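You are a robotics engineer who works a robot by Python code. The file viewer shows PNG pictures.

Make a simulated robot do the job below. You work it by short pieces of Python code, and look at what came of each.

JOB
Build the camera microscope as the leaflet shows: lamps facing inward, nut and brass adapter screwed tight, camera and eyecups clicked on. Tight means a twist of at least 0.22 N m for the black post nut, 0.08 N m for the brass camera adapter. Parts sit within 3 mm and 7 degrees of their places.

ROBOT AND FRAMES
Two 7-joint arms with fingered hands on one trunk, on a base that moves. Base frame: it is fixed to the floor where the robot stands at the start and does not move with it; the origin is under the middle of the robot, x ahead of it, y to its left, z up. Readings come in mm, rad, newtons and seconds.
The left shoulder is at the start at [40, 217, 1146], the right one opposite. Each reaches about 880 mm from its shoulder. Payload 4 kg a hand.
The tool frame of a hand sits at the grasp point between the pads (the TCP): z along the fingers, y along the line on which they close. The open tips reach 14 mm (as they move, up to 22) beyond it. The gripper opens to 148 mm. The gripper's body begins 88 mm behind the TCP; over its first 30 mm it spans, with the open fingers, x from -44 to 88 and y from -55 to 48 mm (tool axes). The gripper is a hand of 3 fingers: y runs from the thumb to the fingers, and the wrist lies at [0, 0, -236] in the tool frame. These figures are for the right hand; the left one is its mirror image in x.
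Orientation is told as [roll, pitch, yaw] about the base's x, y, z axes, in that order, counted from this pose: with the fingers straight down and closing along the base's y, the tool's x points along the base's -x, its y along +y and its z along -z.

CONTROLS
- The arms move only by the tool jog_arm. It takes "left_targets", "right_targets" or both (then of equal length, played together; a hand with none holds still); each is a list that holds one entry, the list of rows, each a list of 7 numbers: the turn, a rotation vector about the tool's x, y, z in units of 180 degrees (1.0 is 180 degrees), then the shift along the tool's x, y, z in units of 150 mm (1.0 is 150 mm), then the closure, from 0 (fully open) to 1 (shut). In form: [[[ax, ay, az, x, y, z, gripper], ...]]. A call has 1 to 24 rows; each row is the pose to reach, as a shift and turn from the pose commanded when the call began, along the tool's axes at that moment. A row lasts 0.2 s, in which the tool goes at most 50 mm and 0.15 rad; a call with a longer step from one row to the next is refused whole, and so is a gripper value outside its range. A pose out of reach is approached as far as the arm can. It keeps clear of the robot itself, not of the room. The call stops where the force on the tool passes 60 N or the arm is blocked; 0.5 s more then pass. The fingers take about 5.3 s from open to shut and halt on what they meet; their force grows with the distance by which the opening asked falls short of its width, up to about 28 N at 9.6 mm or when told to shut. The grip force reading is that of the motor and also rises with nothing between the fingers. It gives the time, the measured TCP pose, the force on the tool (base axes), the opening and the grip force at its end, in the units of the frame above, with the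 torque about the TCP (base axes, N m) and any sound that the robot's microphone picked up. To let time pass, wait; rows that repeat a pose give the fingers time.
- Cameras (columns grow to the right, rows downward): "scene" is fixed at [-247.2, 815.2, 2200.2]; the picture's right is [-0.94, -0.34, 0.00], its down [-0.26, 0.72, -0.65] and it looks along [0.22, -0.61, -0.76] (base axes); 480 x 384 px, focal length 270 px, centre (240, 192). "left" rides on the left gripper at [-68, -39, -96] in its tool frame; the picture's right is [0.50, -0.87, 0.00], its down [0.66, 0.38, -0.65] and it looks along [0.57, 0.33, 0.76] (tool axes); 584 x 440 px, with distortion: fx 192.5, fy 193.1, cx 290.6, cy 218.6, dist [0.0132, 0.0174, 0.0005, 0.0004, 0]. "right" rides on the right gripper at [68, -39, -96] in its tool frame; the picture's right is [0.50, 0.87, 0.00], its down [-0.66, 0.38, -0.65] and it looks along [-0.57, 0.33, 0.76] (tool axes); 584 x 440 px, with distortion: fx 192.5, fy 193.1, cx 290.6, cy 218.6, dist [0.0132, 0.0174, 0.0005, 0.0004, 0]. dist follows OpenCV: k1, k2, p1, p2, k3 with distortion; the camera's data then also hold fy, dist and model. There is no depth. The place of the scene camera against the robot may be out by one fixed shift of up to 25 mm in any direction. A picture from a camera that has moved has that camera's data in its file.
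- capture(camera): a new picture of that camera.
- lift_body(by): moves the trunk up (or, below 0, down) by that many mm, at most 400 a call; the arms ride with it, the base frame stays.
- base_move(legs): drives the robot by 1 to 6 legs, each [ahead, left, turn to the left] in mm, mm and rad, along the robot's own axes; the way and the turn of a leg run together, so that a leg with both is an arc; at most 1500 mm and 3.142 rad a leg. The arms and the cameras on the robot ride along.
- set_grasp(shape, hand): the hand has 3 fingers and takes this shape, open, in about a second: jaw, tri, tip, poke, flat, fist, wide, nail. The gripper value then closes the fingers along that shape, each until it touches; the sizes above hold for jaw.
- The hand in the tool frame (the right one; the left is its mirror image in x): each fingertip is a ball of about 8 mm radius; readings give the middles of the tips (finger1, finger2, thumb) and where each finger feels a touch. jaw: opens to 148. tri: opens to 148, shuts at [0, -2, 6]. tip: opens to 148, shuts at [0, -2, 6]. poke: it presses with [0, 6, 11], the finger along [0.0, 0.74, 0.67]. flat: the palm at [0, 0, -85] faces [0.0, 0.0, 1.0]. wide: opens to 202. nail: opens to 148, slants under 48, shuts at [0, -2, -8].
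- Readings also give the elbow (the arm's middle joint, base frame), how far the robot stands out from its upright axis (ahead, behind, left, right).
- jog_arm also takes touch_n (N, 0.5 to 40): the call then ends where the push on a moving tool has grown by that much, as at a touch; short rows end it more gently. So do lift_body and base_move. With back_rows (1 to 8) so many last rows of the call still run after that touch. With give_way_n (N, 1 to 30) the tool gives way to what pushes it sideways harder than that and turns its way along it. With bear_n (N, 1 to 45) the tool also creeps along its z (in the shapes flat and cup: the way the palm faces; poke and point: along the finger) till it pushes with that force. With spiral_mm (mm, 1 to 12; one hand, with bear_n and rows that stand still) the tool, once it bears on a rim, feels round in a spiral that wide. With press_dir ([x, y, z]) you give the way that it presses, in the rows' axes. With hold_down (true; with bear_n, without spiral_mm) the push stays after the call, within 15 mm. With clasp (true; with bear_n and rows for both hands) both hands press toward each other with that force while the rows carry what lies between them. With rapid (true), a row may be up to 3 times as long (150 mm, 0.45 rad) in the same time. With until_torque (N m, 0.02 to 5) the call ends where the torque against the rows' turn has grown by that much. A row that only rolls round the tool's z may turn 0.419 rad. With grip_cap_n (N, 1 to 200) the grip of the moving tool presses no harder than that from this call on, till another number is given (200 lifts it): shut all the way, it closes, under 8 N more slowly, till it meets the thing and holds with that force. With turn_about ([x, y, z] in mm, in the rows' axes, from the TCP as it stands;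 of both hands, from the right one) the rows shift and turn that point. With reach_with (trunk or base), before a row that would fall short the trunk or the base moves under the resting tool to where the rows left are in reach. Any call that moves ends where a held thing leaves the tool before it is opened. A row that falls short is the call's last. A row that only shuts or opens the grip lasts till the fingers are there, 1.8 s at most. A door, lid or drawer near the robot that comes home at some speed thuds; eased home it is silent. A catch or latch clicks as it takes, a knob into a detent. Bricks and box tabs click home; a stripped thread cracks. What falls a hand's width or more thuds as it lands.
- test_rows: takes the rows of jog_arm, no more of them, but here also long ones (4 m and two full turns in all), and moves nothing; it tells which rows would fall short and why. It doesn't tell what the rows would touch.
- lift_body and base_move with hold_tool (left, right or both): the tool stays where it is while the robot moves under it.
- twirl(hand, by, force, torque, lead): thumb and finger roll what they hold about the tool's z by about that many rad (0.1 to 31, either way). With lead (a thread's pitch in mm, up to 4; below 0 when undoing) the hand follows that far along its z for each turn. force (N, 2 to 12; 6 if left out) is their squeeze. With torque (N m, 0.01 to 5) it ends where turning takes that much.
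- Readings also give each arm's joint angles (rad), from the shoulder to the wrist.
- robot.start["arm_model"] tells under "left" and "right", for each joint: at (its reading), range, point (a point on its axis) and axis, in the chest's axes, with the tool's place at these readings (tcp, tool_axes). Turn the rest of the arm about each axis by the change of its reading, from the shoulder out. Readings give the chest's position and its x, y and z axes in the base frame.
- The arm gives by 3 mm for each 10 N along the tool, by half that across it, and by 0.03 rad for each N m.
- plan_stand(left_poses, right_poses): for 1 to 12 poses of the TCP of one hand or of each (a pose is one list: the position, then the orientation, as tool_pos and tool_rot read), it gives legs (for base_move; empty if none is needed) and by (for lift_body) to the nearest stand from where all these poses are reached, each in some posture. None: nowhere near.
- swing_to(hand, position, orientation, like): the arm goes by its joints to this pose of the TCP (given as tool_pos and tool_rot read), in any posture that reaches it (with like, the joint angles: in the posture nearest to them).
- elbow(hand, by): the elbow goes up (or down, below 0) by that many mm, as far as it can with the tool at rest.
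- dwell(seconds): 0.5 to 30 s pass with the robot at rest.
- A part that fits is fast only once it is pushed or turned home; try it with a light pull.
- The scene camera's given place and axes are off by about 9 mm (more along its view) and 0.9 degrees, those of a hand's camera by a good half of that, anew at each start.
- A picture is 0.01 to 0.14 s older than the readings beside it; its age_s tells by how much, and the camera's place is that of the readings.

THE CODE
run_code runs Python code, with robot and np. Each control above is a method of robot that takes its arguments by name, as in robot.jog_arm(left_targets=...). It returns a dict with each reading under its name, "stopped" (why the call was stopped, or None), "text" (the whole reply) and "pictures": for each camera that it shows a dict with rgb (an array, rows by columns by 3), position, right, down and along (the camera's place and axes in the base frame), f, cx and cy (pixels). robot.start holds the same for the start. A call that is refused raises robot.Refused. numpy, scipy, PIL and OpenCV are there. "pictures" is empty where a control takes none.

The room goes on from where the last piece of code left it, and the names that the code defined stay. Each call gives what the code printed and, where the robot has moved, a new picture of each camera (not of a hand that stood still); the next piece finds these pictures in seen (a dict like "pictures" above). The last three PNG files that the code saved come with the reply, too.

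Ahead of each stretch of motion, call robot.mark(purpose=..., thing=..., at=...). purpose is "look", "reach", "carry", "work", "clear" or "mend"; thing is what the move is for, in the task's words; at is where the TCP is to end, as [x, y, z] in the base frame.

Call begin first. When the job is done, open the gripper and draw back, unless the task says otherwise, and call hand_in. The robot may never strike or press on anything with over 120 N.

Request:
begin()

```text
The code runs in /workdir/runs/start0.
t: 0.0
left_tool_pos: [386.4, 236.5, 1063.8]
left_tool_rot: [-0.002, 0.002, 0.0]
left_ft_force: [0.0, 0.2, 0.0]
left_torque: [-0.03, 0.02, -0.01]
left_grip_width: 147.9
left_finger_force: 0.1
left_shape: jaw
left_fingertips: [[-70.7, 41.0, 5.9], [71.3, 42.1, 5.5], [-0.1, -82.4, 6.9]]
left_joint angles: [1.871, 0.901, -1.401, 2.119, -2.019, 2.276, -1.115]
left_elbow: [276.8, 485.5, 1226.2]
right_tool_pos: [441.7, -99.3, 1025.0]
right_tool_rot: [0.0, 0.001, -0.002]
right_ft_force: [0.0, 0.4, 0.1]
right_torque: [0.0, 0.03, 0.02]
right_grip_width: 148.0
right_finger_force: 0.1
right_shape: jaw
right_fingertips: [[71.3, 41.2, 5.7], [-71.0, 40.8, 5.9], [0.0, -82.1, 6.1]]
right_joint angles: [1.763, 0.504, -1.442, 1.901, -2.077, 2.136, 2.258]
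right_elbow: [366.8, -368.2, 1212.8]
trunk travel left (down, up): [-316.0, 189.0]
robot x, y, heading: [1.9, -0.7, 0.001]
stands out: [524.0, 276.0, 553.0, 430.0]
chest position: [3.6, 1.3, 1144.7]
chest axes: [[1.0, 0.0, -0.0044], [0.0, 1.0, -0.0007], [0.0044, 0.0007, 1.0]]
at 0 s; pictures: scene, right, left
```

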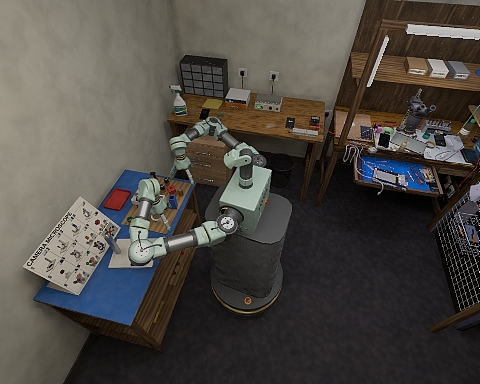

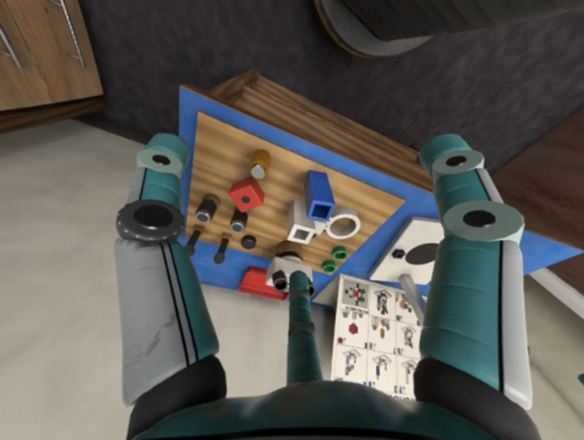

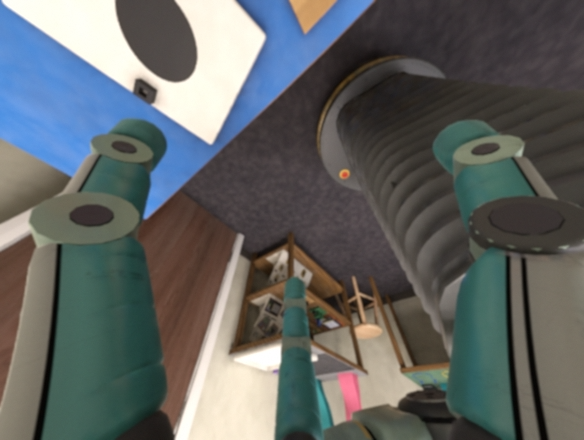

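```python
import cv2, PIL.Image as I, time
print(robot.start.keys())
for k,v in robot.start['pictures'].items():
    print(k,{a:b for a,b in v.items() if a!='rgb'})
print(robot.start['arm_model'])
def crop(p,box,s,name):
    a=p['rgb'] if isinstance(p,dict) else p
    x0,y0,x1,y1=box
    im=cv2.resize(a[y0:y1,x0:x1],None,fx=s,fy=s,interpolation=cv2.INTER_CUBIC)
    I.fromarray(im).save(name); return im
P0=robot.start['pictures']
crop(P0['scene'],(10,140,220,320),6,'a.png')
crop(P0['right'],(160,130,460,420),4,'b.png')
```

```text
dict_keys(['stopped', 'text', 't', 'left_tool_pos', 'left_tool_rot', 'left_ft_force', 'left_torque', 'left_grip_width', 'left_finger_force', 'left_shape', 'left_fingertips', 'left_joint angles', 'left_elbow', 'right_tool_pos', 'right_tool_rot', 'right_ft_force', 'right_torque', 'right_grip_width', 'right_finger_force', 'right_shape', 'right_fingertips', 'right_joint angles', 'right_elbow', 'trunk travel left (down, up)', 'robot x, y, heading', 'stands out', 'chest position', 'chest axes', 'pictures', 'arm_model'])
scene {'position': array([-247.2,  815.2, 2200.2]), 'right': array([-0.9399, -0.3415,  0.    ]), 'down': array([-0.2607,  0.7175, -0.646 ]), 'along': array([ 0.2206, -0.6071, -0.7633]), 'f': 270.2, 'cx': 240.0, 'cy': 192.0, 'age_s': 0.048}
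right {'position': array([ 374.2, -137. , 1119.4]), 'right': array([-0.4988,  0.8667,  0.0025]), 'down': array([0.6576, 0.3766, 0.6525]), 'along': array([ 0.5646,  0.3272, -0.7577]), 'f': 192.5, 'cx': 290.6, 'cy': 218.6, 'fy': 193.1, 'dist': array([0.0132, 0.0174, 0.0005, 0.0004, 0.    ]), 'model': 'radial', 'age_s': 0.053}
left {'position': array([ 453.3,  197.3, 1159.7]), 'right': array([-0.4998, -0.8662,  0.0012]), 'down': array([-0.6547,  0.3787,  0.6542]), 'along': array([-0.567 ,  0.3261, -0.7564]), 'f': 192.5, 'cx': 290.6, 'cy': 218.6, 'fy': 193.1, 'dist': array([0.0132, 0.0174, 0.0005, 0.0004, 0.    ]), 'model': 'radial', 'age_s': 0.049}
{'left': {'at': [1.87134, 0.90042, -1.40115, 2.11918, -2.01865, 2.27573, -1.11509], 'range': [[-1.15192, 2.96706], [-0.40143, 2.56563], [-2.56563, 2.56563], [0.03491, 2.51327], [-2.86234, 2.86234], [-2.86234, 2.86234], [-3.00197, 3.00197]], 'point': [[35.0, 145.6, 1.1], [35.0, 215.8, 1.1], [99.9, 301.6, 21.6], [272.1, 483.5, 81.2], [322.6, 411.3, 113.3], [374.8, 235.4, 158.2], [375.2, 235.4, 103.2]], 'axis': [[0.0, -1.0, -0.0007], [-0.3002, -0.0006, 0.9539], [-0.5926, -0.7835, -0.187], [0.4222, -0.1043, -0.9005], [-0.2766, 0.9312, -0.2375], [0.3773, 0.7775, 0.5032], [-0.0074, -0.0002, 1.0]], 'slides': [False, False, False, False, False, False, False], 'tcp': [376.6, 235.4, -77.5], 'tool_axes': [[-1.0, -0.0003, -0.0074], [-0.0003, 1.0, 0.0002], [0.0074, 0.0002, -1.0]]}, 'right': {'at': [1.76296, 0.5051, -1.44129, 1.89997, -2.07729, 2.13558, 2.25863], 'range': [[-1.15192, 2.96706], [-0.40143, 2.56563], [-2.56563, 2.56563], [0.03491, 2.51327], [-2.86234, 2.86234], [-2.86234, 2.86234], [-3.00197, 3.00197]], 'point': [[35.0, -147.2, 0.9], [35.0, -217.3, 0.8], [129.1, -270.4, 19.5], [361.9, -368.0, 69.8], [403.4, -286.4, 90.5], [430.6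, -101.8, 119.6], [431.0, -101.7, 64.6]], 'axis': [[0.0, -1.0, -0.0007], [0.1953, 0.0007, -0.9807], [0.8583, -0.4839, 0.1706], [-0.255, -0.1137, 0.9602], [0.144, 0.9775, 0.154], [-0.5449, 0.6711, -0.5026], [0.0068, 0.0019, -1.0]], 'slides': [False, False, False, False, False, False, False], 'tcp': [432.2, -101.3, -116.1], 'tool_axes': [[-1.0, 0.0021, -0.0068], [0.0021, 1.0, 0.0019], [0.0068, 0.0019, -1.0]]}}
at 0 s; pictures: a.png, b.png
```

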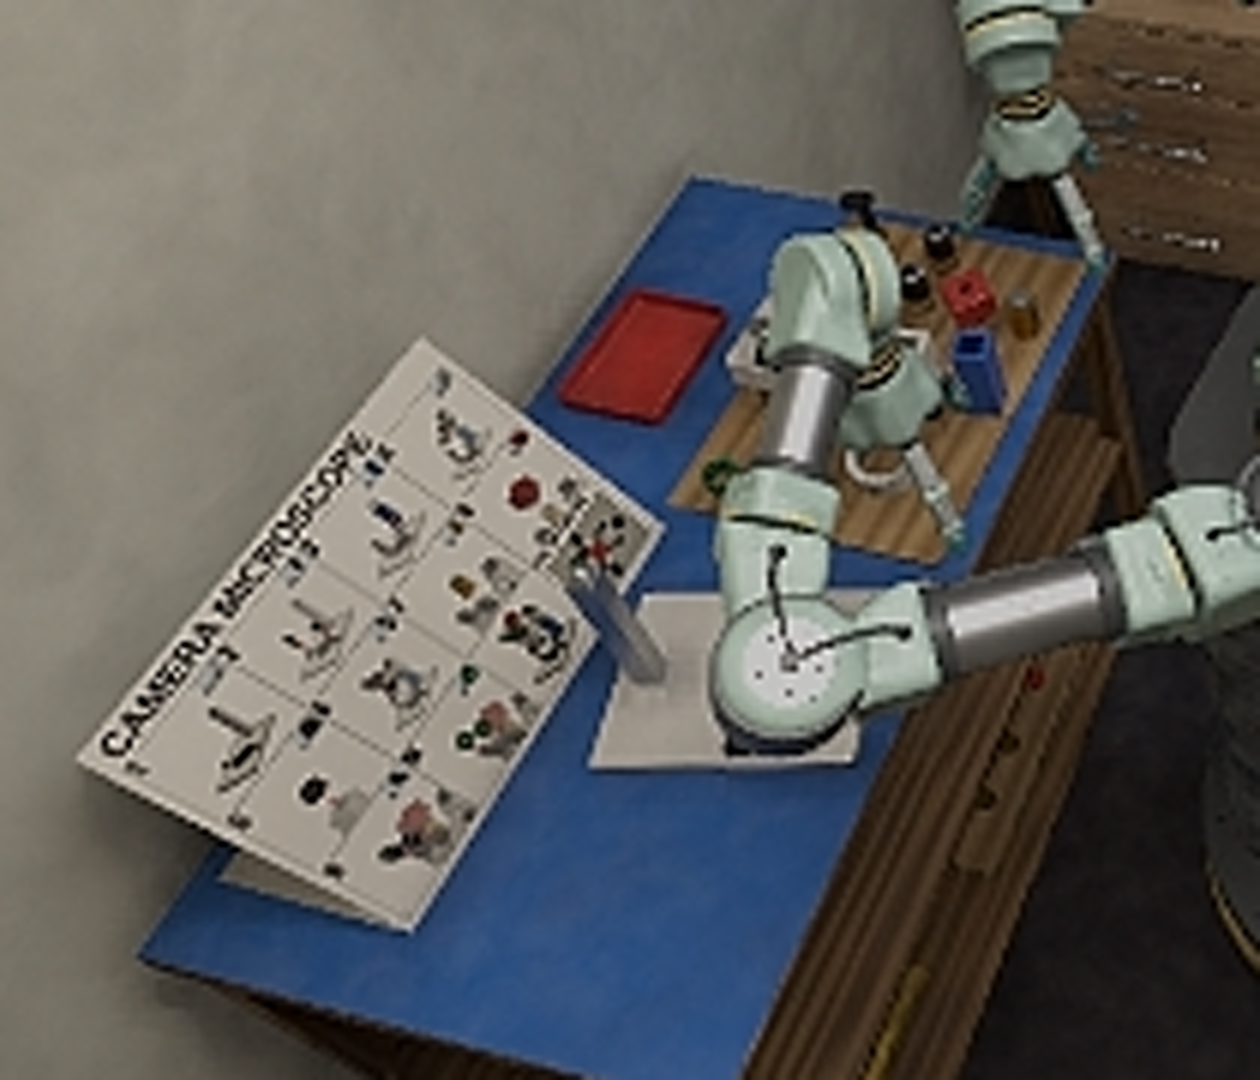

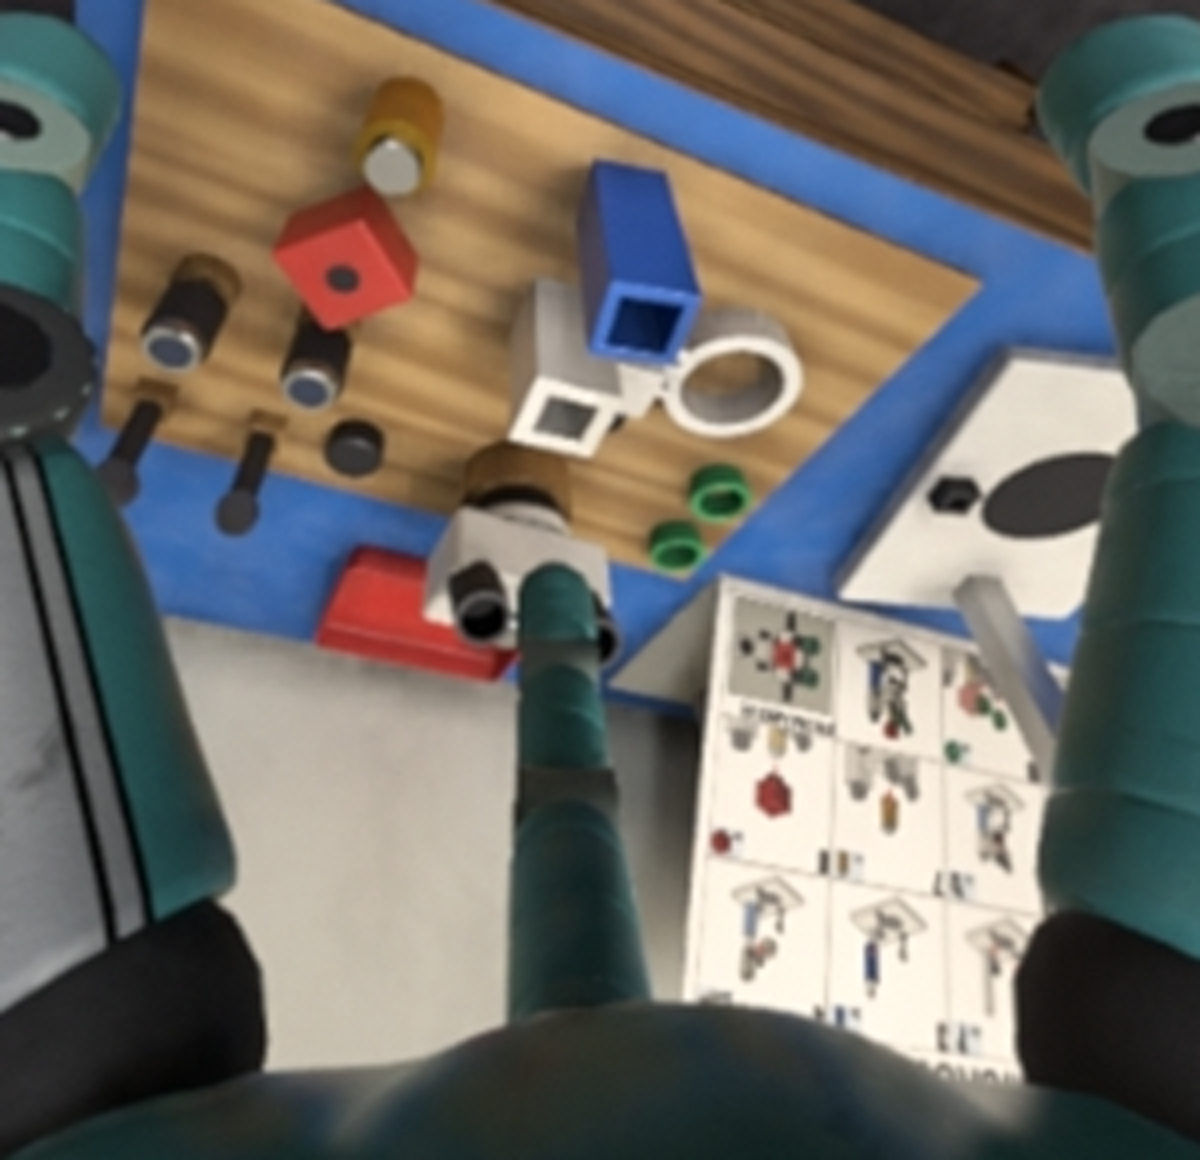

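```python
from scipy.spatial.transform import Rotation as Rot
np.set_printoptions(precision=3,suppress=True,linewidth=160)
def Kof(p):
    return np.array([[p['f'],0,p['cx']],[0,p.get('fy',p['f']),p['cy']],[0,0,1.]]), np.array(p.get('dist',np.zeros(5)),float)
def Rof(p):
    M=np.array([p['right'],p['down'],p['along']],float).T
    u,s,vt=np.linalg.svd(M); return u@vt
def ray(p,uv):
    K,D=Kof(p)
    n=cv2.undistortPointsIter(np.array([[uv]],float),K,D,None,None,(cv2.TERM_CRITERIA_COUNT|cv2.TERM_CRITERIA_EPS,100,1e-9))[0,0]
    d=Rof(p)@np.array([n[0],n[1],1]); return np.array(p['position'],float),d/np.linalg.norm(d)
def proj(p,X):
    K,D=Kof(p); X=np.atleast_2d(np.array(X,float))
    c=(X-np.array(p['position']))@Rof(p)
    return cv2.projectPoints(c,np.zeros(3),np.zeros(3),K,D)[0][:,0]
def onz(p,uv,z):
    o,d=ray(p,uv); return o+d*(z-o[2])/d[2]
def tri(obs):
    A=np.zeros((3,3));b=np.zeros(3);rs=[]
    for p,uv in obs:
        o,d=ray(p,uv);M=np.eye(3)-np.outer(d,d);A+=M;b+=M@o;rs.append((o,M))
    X=np.linalg.solve(A,b); return X,[round(float(np.linalg.norm(M@(X-o))),1) for o,M in rs]
S,R0,L0=P0['scene'],P0['right'],P0['left']
sc=lambda x,y:(10+(x+.5)/6-.5,140+(y+.5)/6-.5)
rc=lambda x,y:(160+(x+.5)/4-.5,130+(y+.5)/4-.5)
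for n,a,b in [('board near left',(940,562),(980,283)),('board far left',(668,502),(688,578)),('blue top',(973,345),(645,318)),('red top',(965,288),(342,278)),('leaflet br',(665,525),(722,577)),('post top',(580,575),(1060,760)),('base corner',(645,594),(838,597)),('brass',(1020,300),(392,165))]:
    print(n,tri([(S,sc(*a)),(R0,rc(*b))]))
print(tri([(R0,rc(980,283)),(L0,(305,33))]))
print(tri([(S,sc(940,562)),(L0,(305,33))]))
print(tri([(S,sc(855,762)),(L0,(211,143))]))
```

```text
board near left (array([454.628, 164.403, 812.929]), [1.8, 1.8])
board far left (array([739.897, 202.168, 812.461]), [11.8, 11.8])
blue top (array([495.952, -22.008, 918.032]), [5.2, 5.2])
red top (array([ 563.654, -112.793,  878.576]), [7.6, 7.6])
leaflet br (array([728.433, 224.827, 810.057]), [11.1, 11.1])
post top (array([648.656, 359.514, 947.128]), [28.2, 28.2])
base corner (array([693.997, 300.638, 819.191]), [9.3, 9.3])
brass (array([ 500.368, -115.088,  887.185]), [2.7, 2.7])
(array([455.803, 173.358, 802.694]), [0.4, 0.4])
(array([453.819, 171.829, 822.774]), [3.6, 3.6])
(array([418.288, 377.823, 819.503]), [1.0, 1.0])
at 0 s; pictures: none, as the robot has not moved
```

```python
br=onz(S,sc(665,525),812); bl=onz(S,sc(412,932),812); print(br,bl,np.linalg.norm(br-bl))
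e=(br-bl)/np.linalg.norm(br-bl)
def onplane(p,uv,P,n):
    o,d=ray(p,uv); return o+d*np.dot(np.array(P)-o,n)/np.dot(d,n)
tl=onplane(S,sc(77,762),bl,e); tr=onplane(S,sc(420,337),br,e); print(tl,tr,np.linalg.norm(tl-tr),np.linalg.norm(tr-br))
for z in (950,1000,1050,1100): print(z,onz(S,sc(77,762),z),onz(S,sc(420,337),z))
for n,a in [('tab',(140,960)),('tab',(692,177)),('tab',(1108,252)),('tab',(745,1078)),('base',(645,594)),('base',(590,766)),('base',(855,762)),('postfoot',(648,672))]: print(n,onz(S,sc(*a),815))
src=np.float32([sc(77,762),sc(420,337),sc(665,525),sc(412,932)])
H=cv2.getPerspectiveTransform(src,np.float32([[0,0],[1200,0],[1200,900],[0,900]]))
I.fromarray(cv2.warpPerspective(S['rgb'],H,(1200,900),flags=cv2.INTER_CUBIC)).save('a.png')
crop(L0,(0,0,400,240),3,'b.png')
print([m for m in dir(robot) if not m.startswith('_')])
```

```text
[740.373 220.675 812.   ] [693.424 637.197 812.   ] 419.1601181300275
[ 841.822  653.924 1067.692] [ 888.194  237.337 1068.721] 419.1617831328156 296.7052755798154
950 [954.995 637.164 950.   ] [1007.325  176.704  950.   ]
1000 [ 906.915  644.285 1000.   ] [ 957.152  202.24  1000.   ]
1050 [ 858.835  651.405 1050.   ] [ 906.979  227.776 1050.   ]
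1100 [ 810.755  658.525 1100.   ] [ 856.806  253.312 1100.   ]
tab [889.053 734.11  815.   ]
tab [1009.876 -206.328  815.   ]
tab [ 483.983 -267.102  815.   ]
tab [359.291 640.082 815.   ]
base [708.057 295.634 815.   ]
base [644.861 462.181 815.   ]
base [421.322 376.865 815.   ]
postfoot [653.441 365.283 815.   ]
['Refused', 'start']
at 0 s; pictures: a.png, b.png
```

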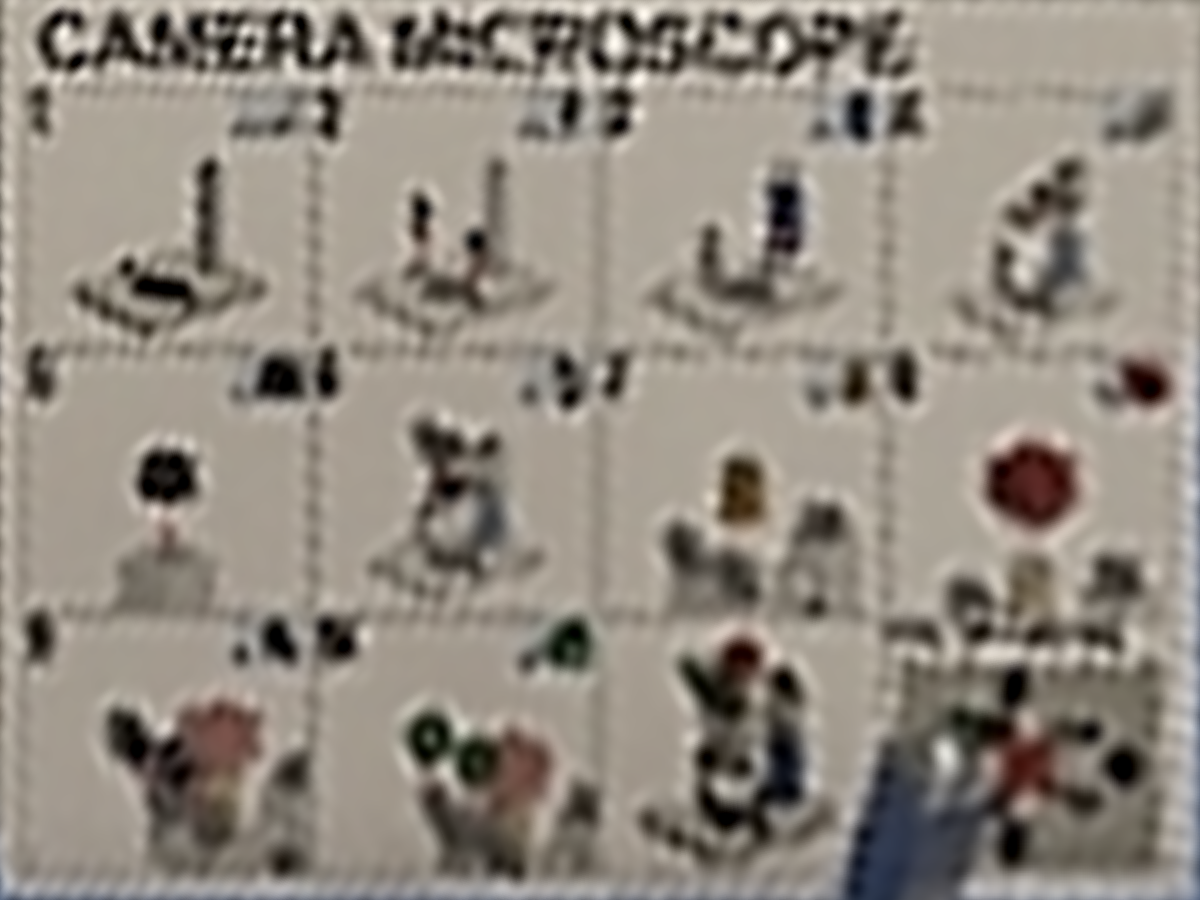

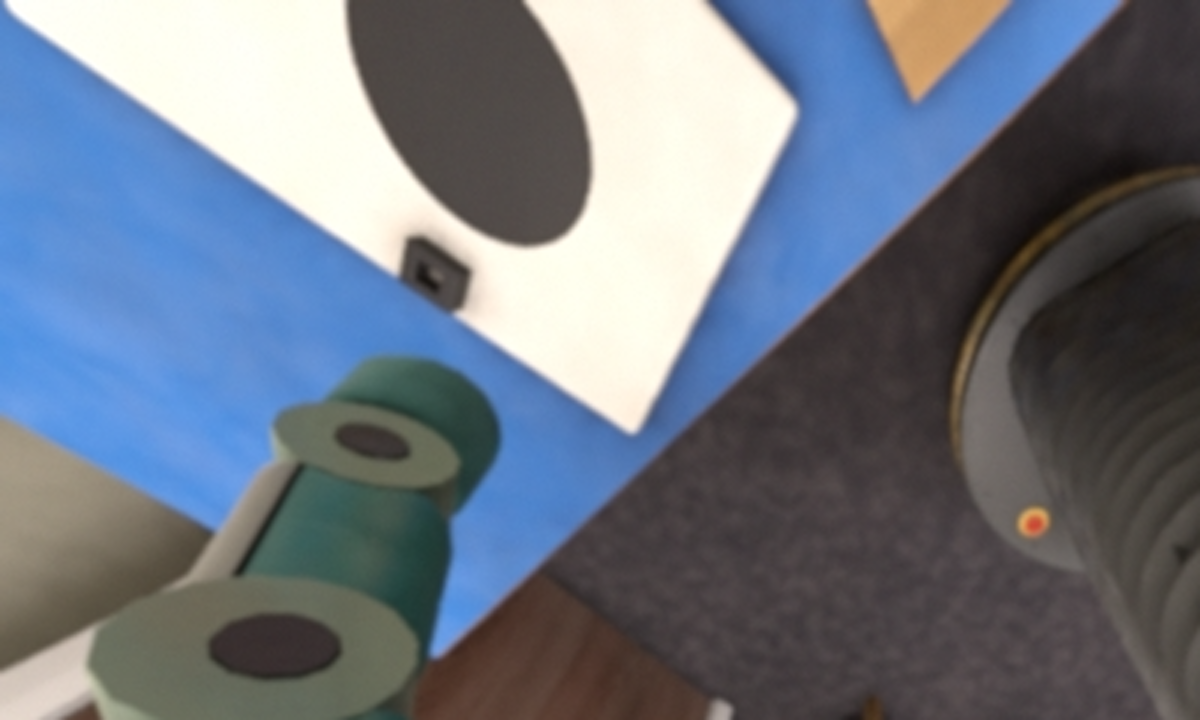

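```python
for n,b,z in [('lamp1 foot',(155,392),815),('lamp2 foot',(267,422),815),('ep1',(205,275),815),('nut',(355,450),825),('cup1',(720,495),820),('cup2',(677,548),820),('head',(515,470),830),('blue foot',(630,170),806),('board c',(102,427),806)]:
    print(n,onz(R0,rc(*b),z))
print('table edge',onz(R0,(180,86),800),onz(R0,(420,185),800),onz(L0,(377,0),800),onz(L0,(148,219),800))
print('cabinet foot',onz(R0,(256,69),0),onz(S,(160,352),0),onz(S,(196,212),0))
print('base rim',[onz(L0,uv,60) for uv in [(400,57),(350,75),(319,130)]],[onz(R0,uv,60) for uv in [(318,10),(335,42),(375,57)]])
for uv in [(211,144),(266,37),(2,5)]: print('plate',onz(L0,uv,818))
for uv in [rc(1005,360),rc(838,597),rc(1070,617)]: print('plateR',onz(R0,uv,818))
print(tri([(L0,(266,37)),(R0,rc(1007,360))]))
print(tri([(S,sc(578,572)),(R0,(428,335))]))
for z in (980,1000,1020,1040): print(onz(S,sc(578,572),z))
crop(S,(120,170,300,370),5,'a.png')
```

```text
lamp1 foot [ 722.326 -165.889  815.   ]
lamp2 foot [ 714.996 -106.434  815.   ]
ep1 [ 632.562 -162.881  815.   ]
nut [701.149 -57.637 825.   ]
cup1 [634.357 150.831 820.   ]
cup2 [690.452 161.026 820.   ]
head [666.23   26.084 830.   ]
blue foot [489.991 -15.016 806.   ]
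board c [ 775.939 -186.686  806.   ]
table edge [ 481.478 -247.65   800.   ] [418.128 171.379 800.   ] [435.217  85.842 800.   ] [357.156 654.634 800.   ]
cabinet foot [ 508.192 -239.035    0.   ] [414.31  659.327   0.   ] [ 713.963 -536.711    0.   ]
base rim [array([ 188.648, -195.677,   60.   ]), array([240.704,   6.216,  60.   ]), array([ 97.889, 224.096,  60.   ])] [array([234.009, -98.147,  60.   ]), array([266.922,   9.562,  60.   ]), array([220.762, 183.22 ,  60.   ])]
plate [416.139 379.248 818.   ]
plate [477.849 219.035 818.   ]
plate [629.034 465.884 818.   ]
plateR [477.826 209.718 818.   ]
plateR [682.195 295.707 818.   ]
plateR [617.485 454.661 818.   ]
(array([479.124, 219.329, 810.544]), [0.8, 0.8])
(array([650.323, 361.944, 968.081]), [17.2, 17.2])
[662.506 359.057 980.   ]
[ 647.595  366.534 1000.   ]
[ 632.685  374.01  1020.   ]
[ 617.774  381.487 1040.   ]
at 0 s; pictures: a.png
```

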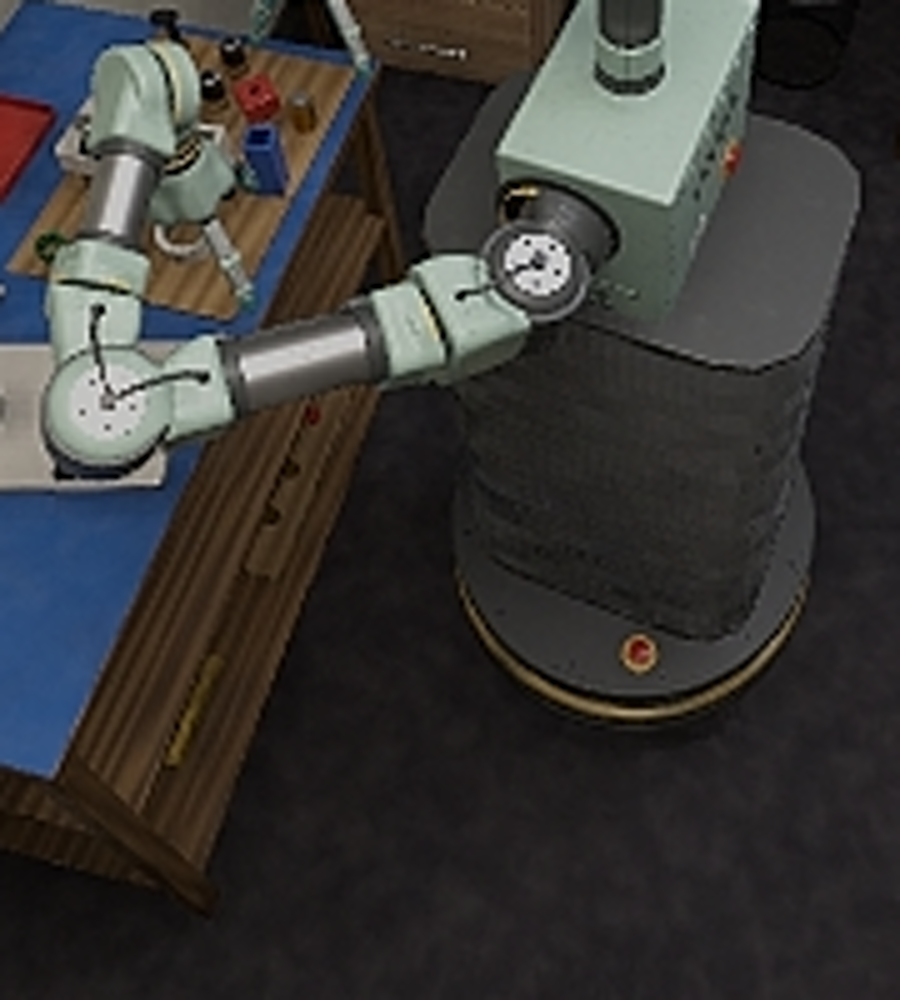

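```python
import pickle
from scipy.optimize import least_squares
from scipy.spatial.transform import Slerp
RZ=np.diag([-1.,1,-1])
def rpy2R(r): return Rot.from_euler('xyz',r).as_matrix()@RZ
def R2rpy(R): return Rot.from_matrix(R@RZ.T).as_euler('xyz')
def yawR(d): return rpy2R([0,0,np.radians(d)])
def rv(v): return Rot.from_rotvec(np.array(v,float)).as_matrix()
def unit(v): v=np.array(v,float); return v/np.linalg.norm(v)
A=lambda *v: np.array(v if len(v)>1 else v[0],float)
ST=dict(robot.start); LOG=[]; PICS=[]
def note_pics(pics,tag=''):
    for k,p in pics.items():
        q=dict(p); q['cam']=k; q['tag']=tag; q['t']=ST['t']
        if k!='scene':
            q['tp']=A(ST[k+'_tool_pos']); q['tR']=rpy2R(ST[k+'_tool_rot']); q['tips']=A(ST[k+'_fingertips'])
        q['i']=len(PICS); PICS.append(q)
def upd(r,tag=''):
    ST.update({k:v for k,v in r.items() if k!='pictures'}); LOG.append({k:v for k,v in r.items() if k!='pictures'})
    return r
note_pics(P0,'start')
def cap(k,tag=''):
    r=robot.capture(camera=k); ST.update({a:v for a,v in r.items() if a!='pictures'})
    note_pics({k:r['pictures'][k]},tag); print('pic',len(PICS)-1,k,tag); return PICS[-1]
def pose(h): return A(ST[h+'_tool_pos']),rpy2R(ST[h+'_tool_rot'])
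AM=robot.start['arm_model']
def fk(h,q,cp=None,cR=None):
    m=AM[h]; R=np.eye(3); t=np.zeros(3); pts=[]
    if cp is None: cp=A(ST['chest position']); cR=A(ST['chest axes']).T
    for i in range(7):
        p=A(m['point'][i]); pts.append(R@p+t)
        Ri=rv(unit(m['axis'][i])*(q[i]-m['at'][i])); t=t+R@(p-Ri@p); R=R@Ri
    return cp+cR@(R@A(m['tcp'])+t), cR@R@A(m['tool_axes']).T, np.array([cp+cR@p for p in pts])
def ik(h,p,R,q0,cp=None,cR=None):
    rg=A(AM[h]['range']); q0=np.clip(A(q0),rg[:,0]+.031,rg[:,1]-.031)
    def f(q):
        a,b,_=fk(h,q,cp,cR); return np.r_[(a-p),200*Rot.from_matrix(b@R.T).as_rotvec(),1.0*(q-q0)*A(3,3,3,1,1,1,.3)]
    s=least_squares(f,q0,bounds=(rg[:,0]+.03,rg[:,1]-.03)); return s.x,np.linalg.norm(s.fun[:6])
print(fk('right',ST['right_joint angles'])[0],fk('left',ST['left_joint angles'])[0])
print('left wall',onz(L0,(190,195),0),onz(L0,(243,250),0))
cp=A(95,230,1275); cR=rv([0,0,.44])
for n,p in [('lamp',(722,-166,880)),('blue',(490,-15,890)),('cup',(690,160,810)),('sock',(500,395,900)),('post',(640,372,1130)),('cam',(540,335,1250)),('head',(666,26,1200))]:
    q=A(ST['right_joint angles'])
    q,e=ik('right',A(p),yawR(110),q,cp,cR); print(n,q,round(e,1),fk('right',q,cp,cR)[2][3])
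print(robot.plan_stand(right_poses=[[722,-166,880,0,0,1.],[490,-15,890,0,0,1.],[690,160,810,0,0,1],[500,395,900,0,0,1],[640,372,1130,0,0,1],[540,335,1250,0,0,1]]))
```

```text
[ 434.766  -99.822 1026.493] [ 379.895  236.857 1065.314]
left wall [ 138.278 1210.064    0.   ] [-527.126 1269.817    0.   ]
lamp [ 1.285  1.301 -1.762  1.182 -1.828  1.314 -0.414] 0.0 [ 473.762 -212.239 1235.11 ]
blue [ 1.285  1.487 -1.911  2.342 -2.438  1.37   0.665] 0.1 [ 421.964 -255.898 1249.551]
cup [ 1.202  0.771 -1.727  1.387 -2.145  1.328  0.401] 0.0 [ 556.022  -50.858 1170.67 ]
sock [ 1.333  0.287 -1.713  1.73  -2.34   1.686  1.059] 0.0 [ 566.02   128.765 1188.749]
post [ 1.701  0.369 -1.505  1.372 -2.194  2.112  0.381] 0.0 [ 578.359  102.608 1324.846]
cam [ 1.916  0.433 -1.39   1.679 -2.08   2.348  0.544] 0.0 [ 563.782   70.573 1398.779]
head [ 1.853  1.165 -1.435  1.696 -2.42   2.546 -0.359] 0.0 [ 504.98  -175.202 1327.994]
{'stopped': None, 'text': 'legs: [[75.0, 225.0, 0.0], [0.0, 0.0, 0.524]]\nby: 100.0', 'legs': [[75.0, 225.0, 0.0], [0.0, 0.0, 0.524]], 'by': 100.0, 'pictures': {}}
at 0 s; pictures: scene
```

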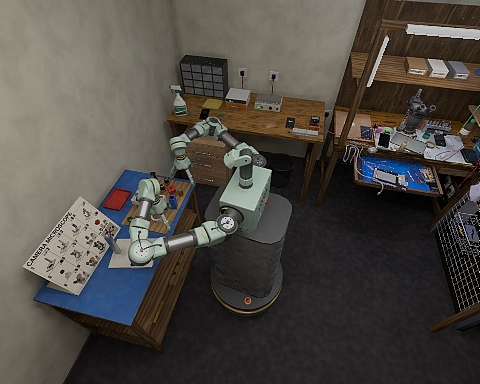

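```python
th=0.47; d=A(85-2,228+1)
V=np.array([[np.sin(th)/th,-(1-np.cos(th))/th],[(1-np.cos(th))/th,np.sin(th)/th]])
al=np.linalg.solve(V,d); print(al)
robot.mark(purpose='reach',thing='stand in reach of the microscope parts and base',at=[524,339,1145])
r=upd(robot.lift_body(by=120)); print(r['stopped'])
cap('right','lifted'); cap('left','lifted')
r=upd(robot.base_move(legs=[[float(al[0]),float(al[1]),th]])); print(r['text'])
cap('right','stand'); cap('left','stand'); cap('scene','stand')
crop(PICS[3],(160,100,460,380),4,'a.png')
```

```text
[135.281 205.264]
None
pic 3 right lifted
pic 4 left lifted
t: 4.8
left_tool_pos: [322.6, 608.5, 1184.6]
left_tool_rot: [-0.002, 0.001, 0.462]
left_ft_force: [0.7, -0.9, -0.4]
left_torque: [-0.02, 0.0, 0.0]
left_grip_width: 147.9
left_finger_force: 0.0
left_shape: jaw
left_fingertips: [[-70.7, 41.0, 5.9], [71.3, 42.1, 5.5], [-0.1, -82.4, 6.9]]
left_joint angles: [1.874, 0.901, -1.4, 2.119, -2.016, 2.278, -1.115]
left_elbow: [114.9, 786.7, 1345.2]
right_tool_pos: [522.6, 333.4, 1145.0]
right_tool_rot: [0.0, 0.003, 0.461]
right_ft_force: [0.1, 0.6, -0.7]
right_torque: [0.0, -0.03, -0.01]
right_grip_width: 148.0
right_finger_force: 0.0
right_shape: jaw
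right_fingertips: [[71.3, 41.2, 5.7], [-71.0, 40.8, 5.9], [0.0, -82.1, 6.1]]
right_joint angles: [1.765, 0.506, -1.438, 1.901, -2.077, 2.14, 2.257]
right_elbow: [575.6, 62.2, 1329.9]
trunk travel left (down, up): [-435.0, 70.0]
robot x, y, heading: [82.5, 228.4, 0.461]
stands out: [523.0, 276.0, 552.0, 431.0]
chest position: [88.9, 228.7, 1264.1]
chest axes: [[0.8947, 0.4466, -0.0039], [-0.4466, 0.8947, 0.0003], [0.0036, 0.0015, 1.0]]
pic 5 right stand
pic 6 left stand
pic 7 scene stand
at 5 s; pictures: scene, right, left, a.png
```

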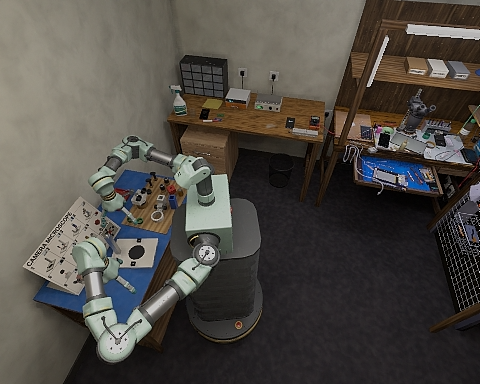

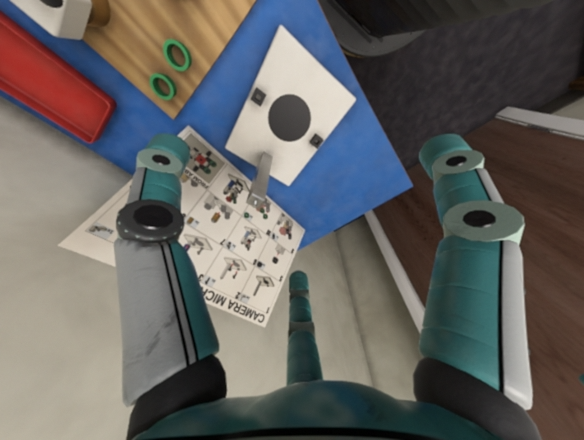

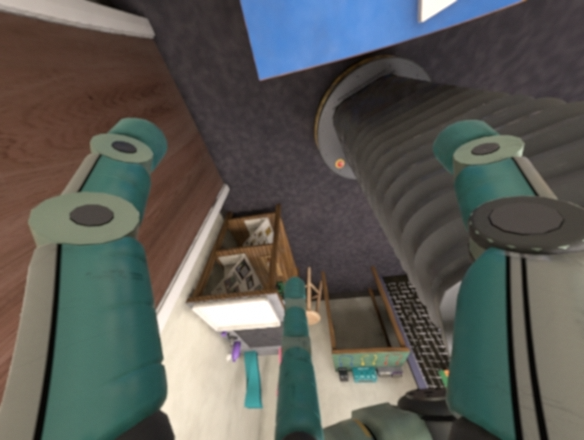

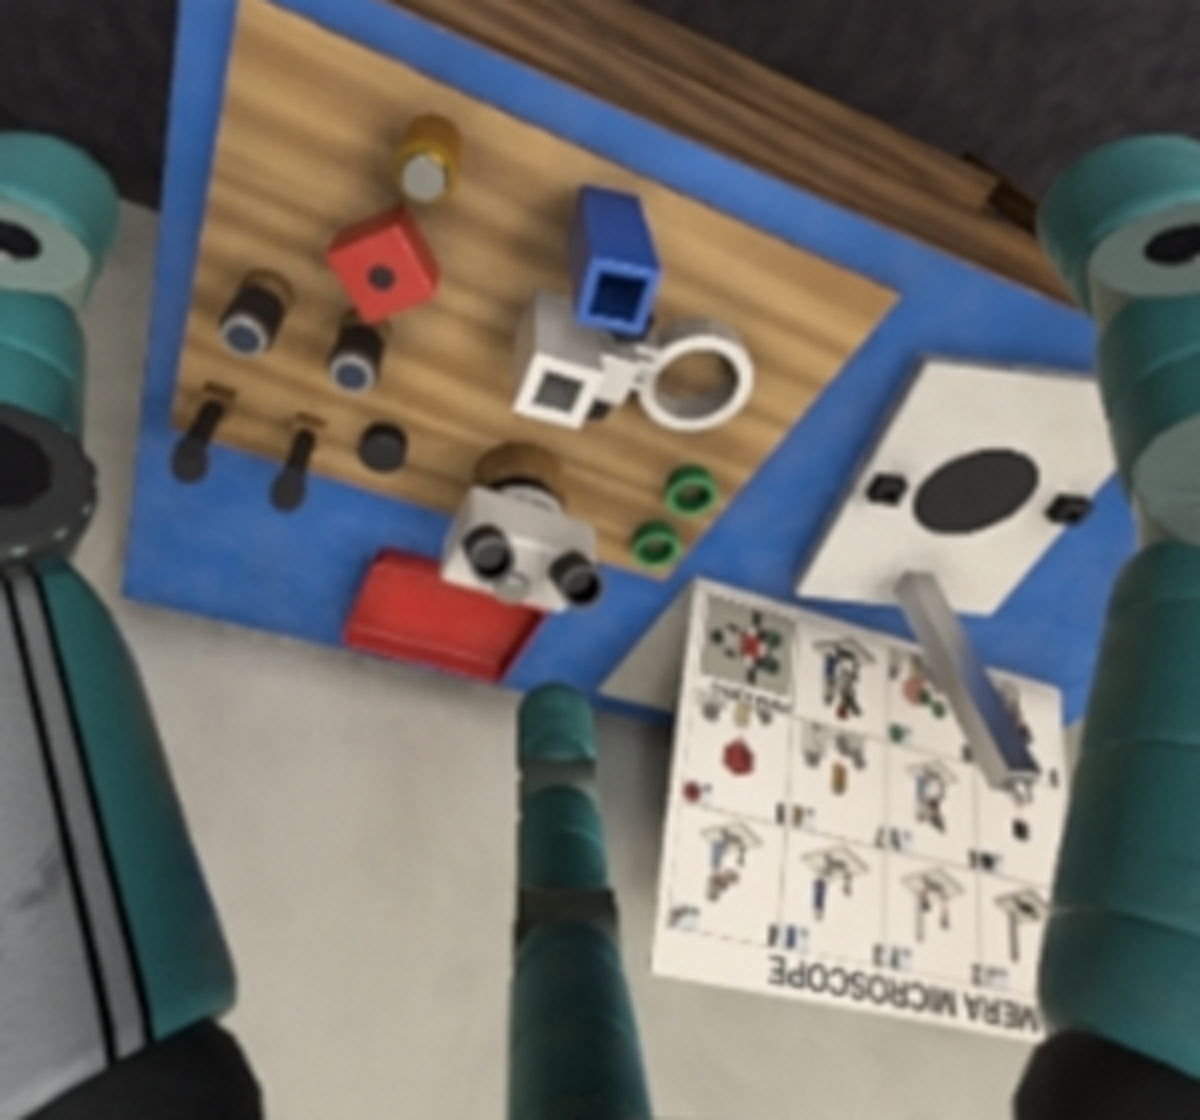

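```python
def gcrop(p,box,s,name=None,step=10,pts=None,lines=None,gamma=1.0):
    a=p['rgb']; x0,y0,x1,y1=[int(v) for v in box]
    x0=max(x0,0);y0=max(y0,0);x1=min(x1,a.shape[1]);y1=min(y1,a.shape[0])
    b=a[y0:y1,x0:x1]
    if gamma!=1: b=(255*(b/255.)**gamma).astype(np.uint8)
    im=cv2.resize(b,None,fx=s,fy=s,interpolation=cv2.INTER_CUBIC).copy()
    T=lambda uv:(int(round(((uv[0]-x0+.5)*s-.5)*8)),int(round(((uv[1]-y0+.5)*s-.5)*8)))
    for x in range(-(-x0//step)*step,x1,step):
        X=int((x-x0+.5)*s); cv2.line(im,(X,0),(X,8),(255,255,0),1); cv2.putText(im,str(x),(X-12,20),0,.38,(255,255,0),1)
        for y in range(-(-y0//step)*step,y1,step): cv2.circle(im,(X,int((y-y0+.5)*s)),1,(255,0,255),-1)
    for y in range(-(-y0//step)*step,y1,step):
        Y=int((y-y0+.5)*s); cv2.line(im,(0,Y),(8,Y),(255,255,0),1); cv2.putText(im,str(y),(10,Y+4),0,.38,(255,255,0),1)
    if lines is not None:
        for L in lines:
            uv=proj(p,L); cv2.polylines(im,[np.array([T(u) for u in uv],np.int32)],False,(0,255,0),1,cv2.LINE_AA,3)
    if pts is not None:
        for u in proj(p,pts): cv2.circle(im,T(u),24,(255,0,0),1,cv2.LINE_AA,3)
    if name: I.fromarray(im).save(name)
    return im
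gcrop(PICS[5],(210,15,370,225),6,'a.png')
gcrop(PICS[7],(85,160,195,280),9,'b.png')
gcrop(PICS[5],(150,115,320,335),5,'c.png')
```

```text
at 5 s; pictures: a.png, b.png, c.png
```

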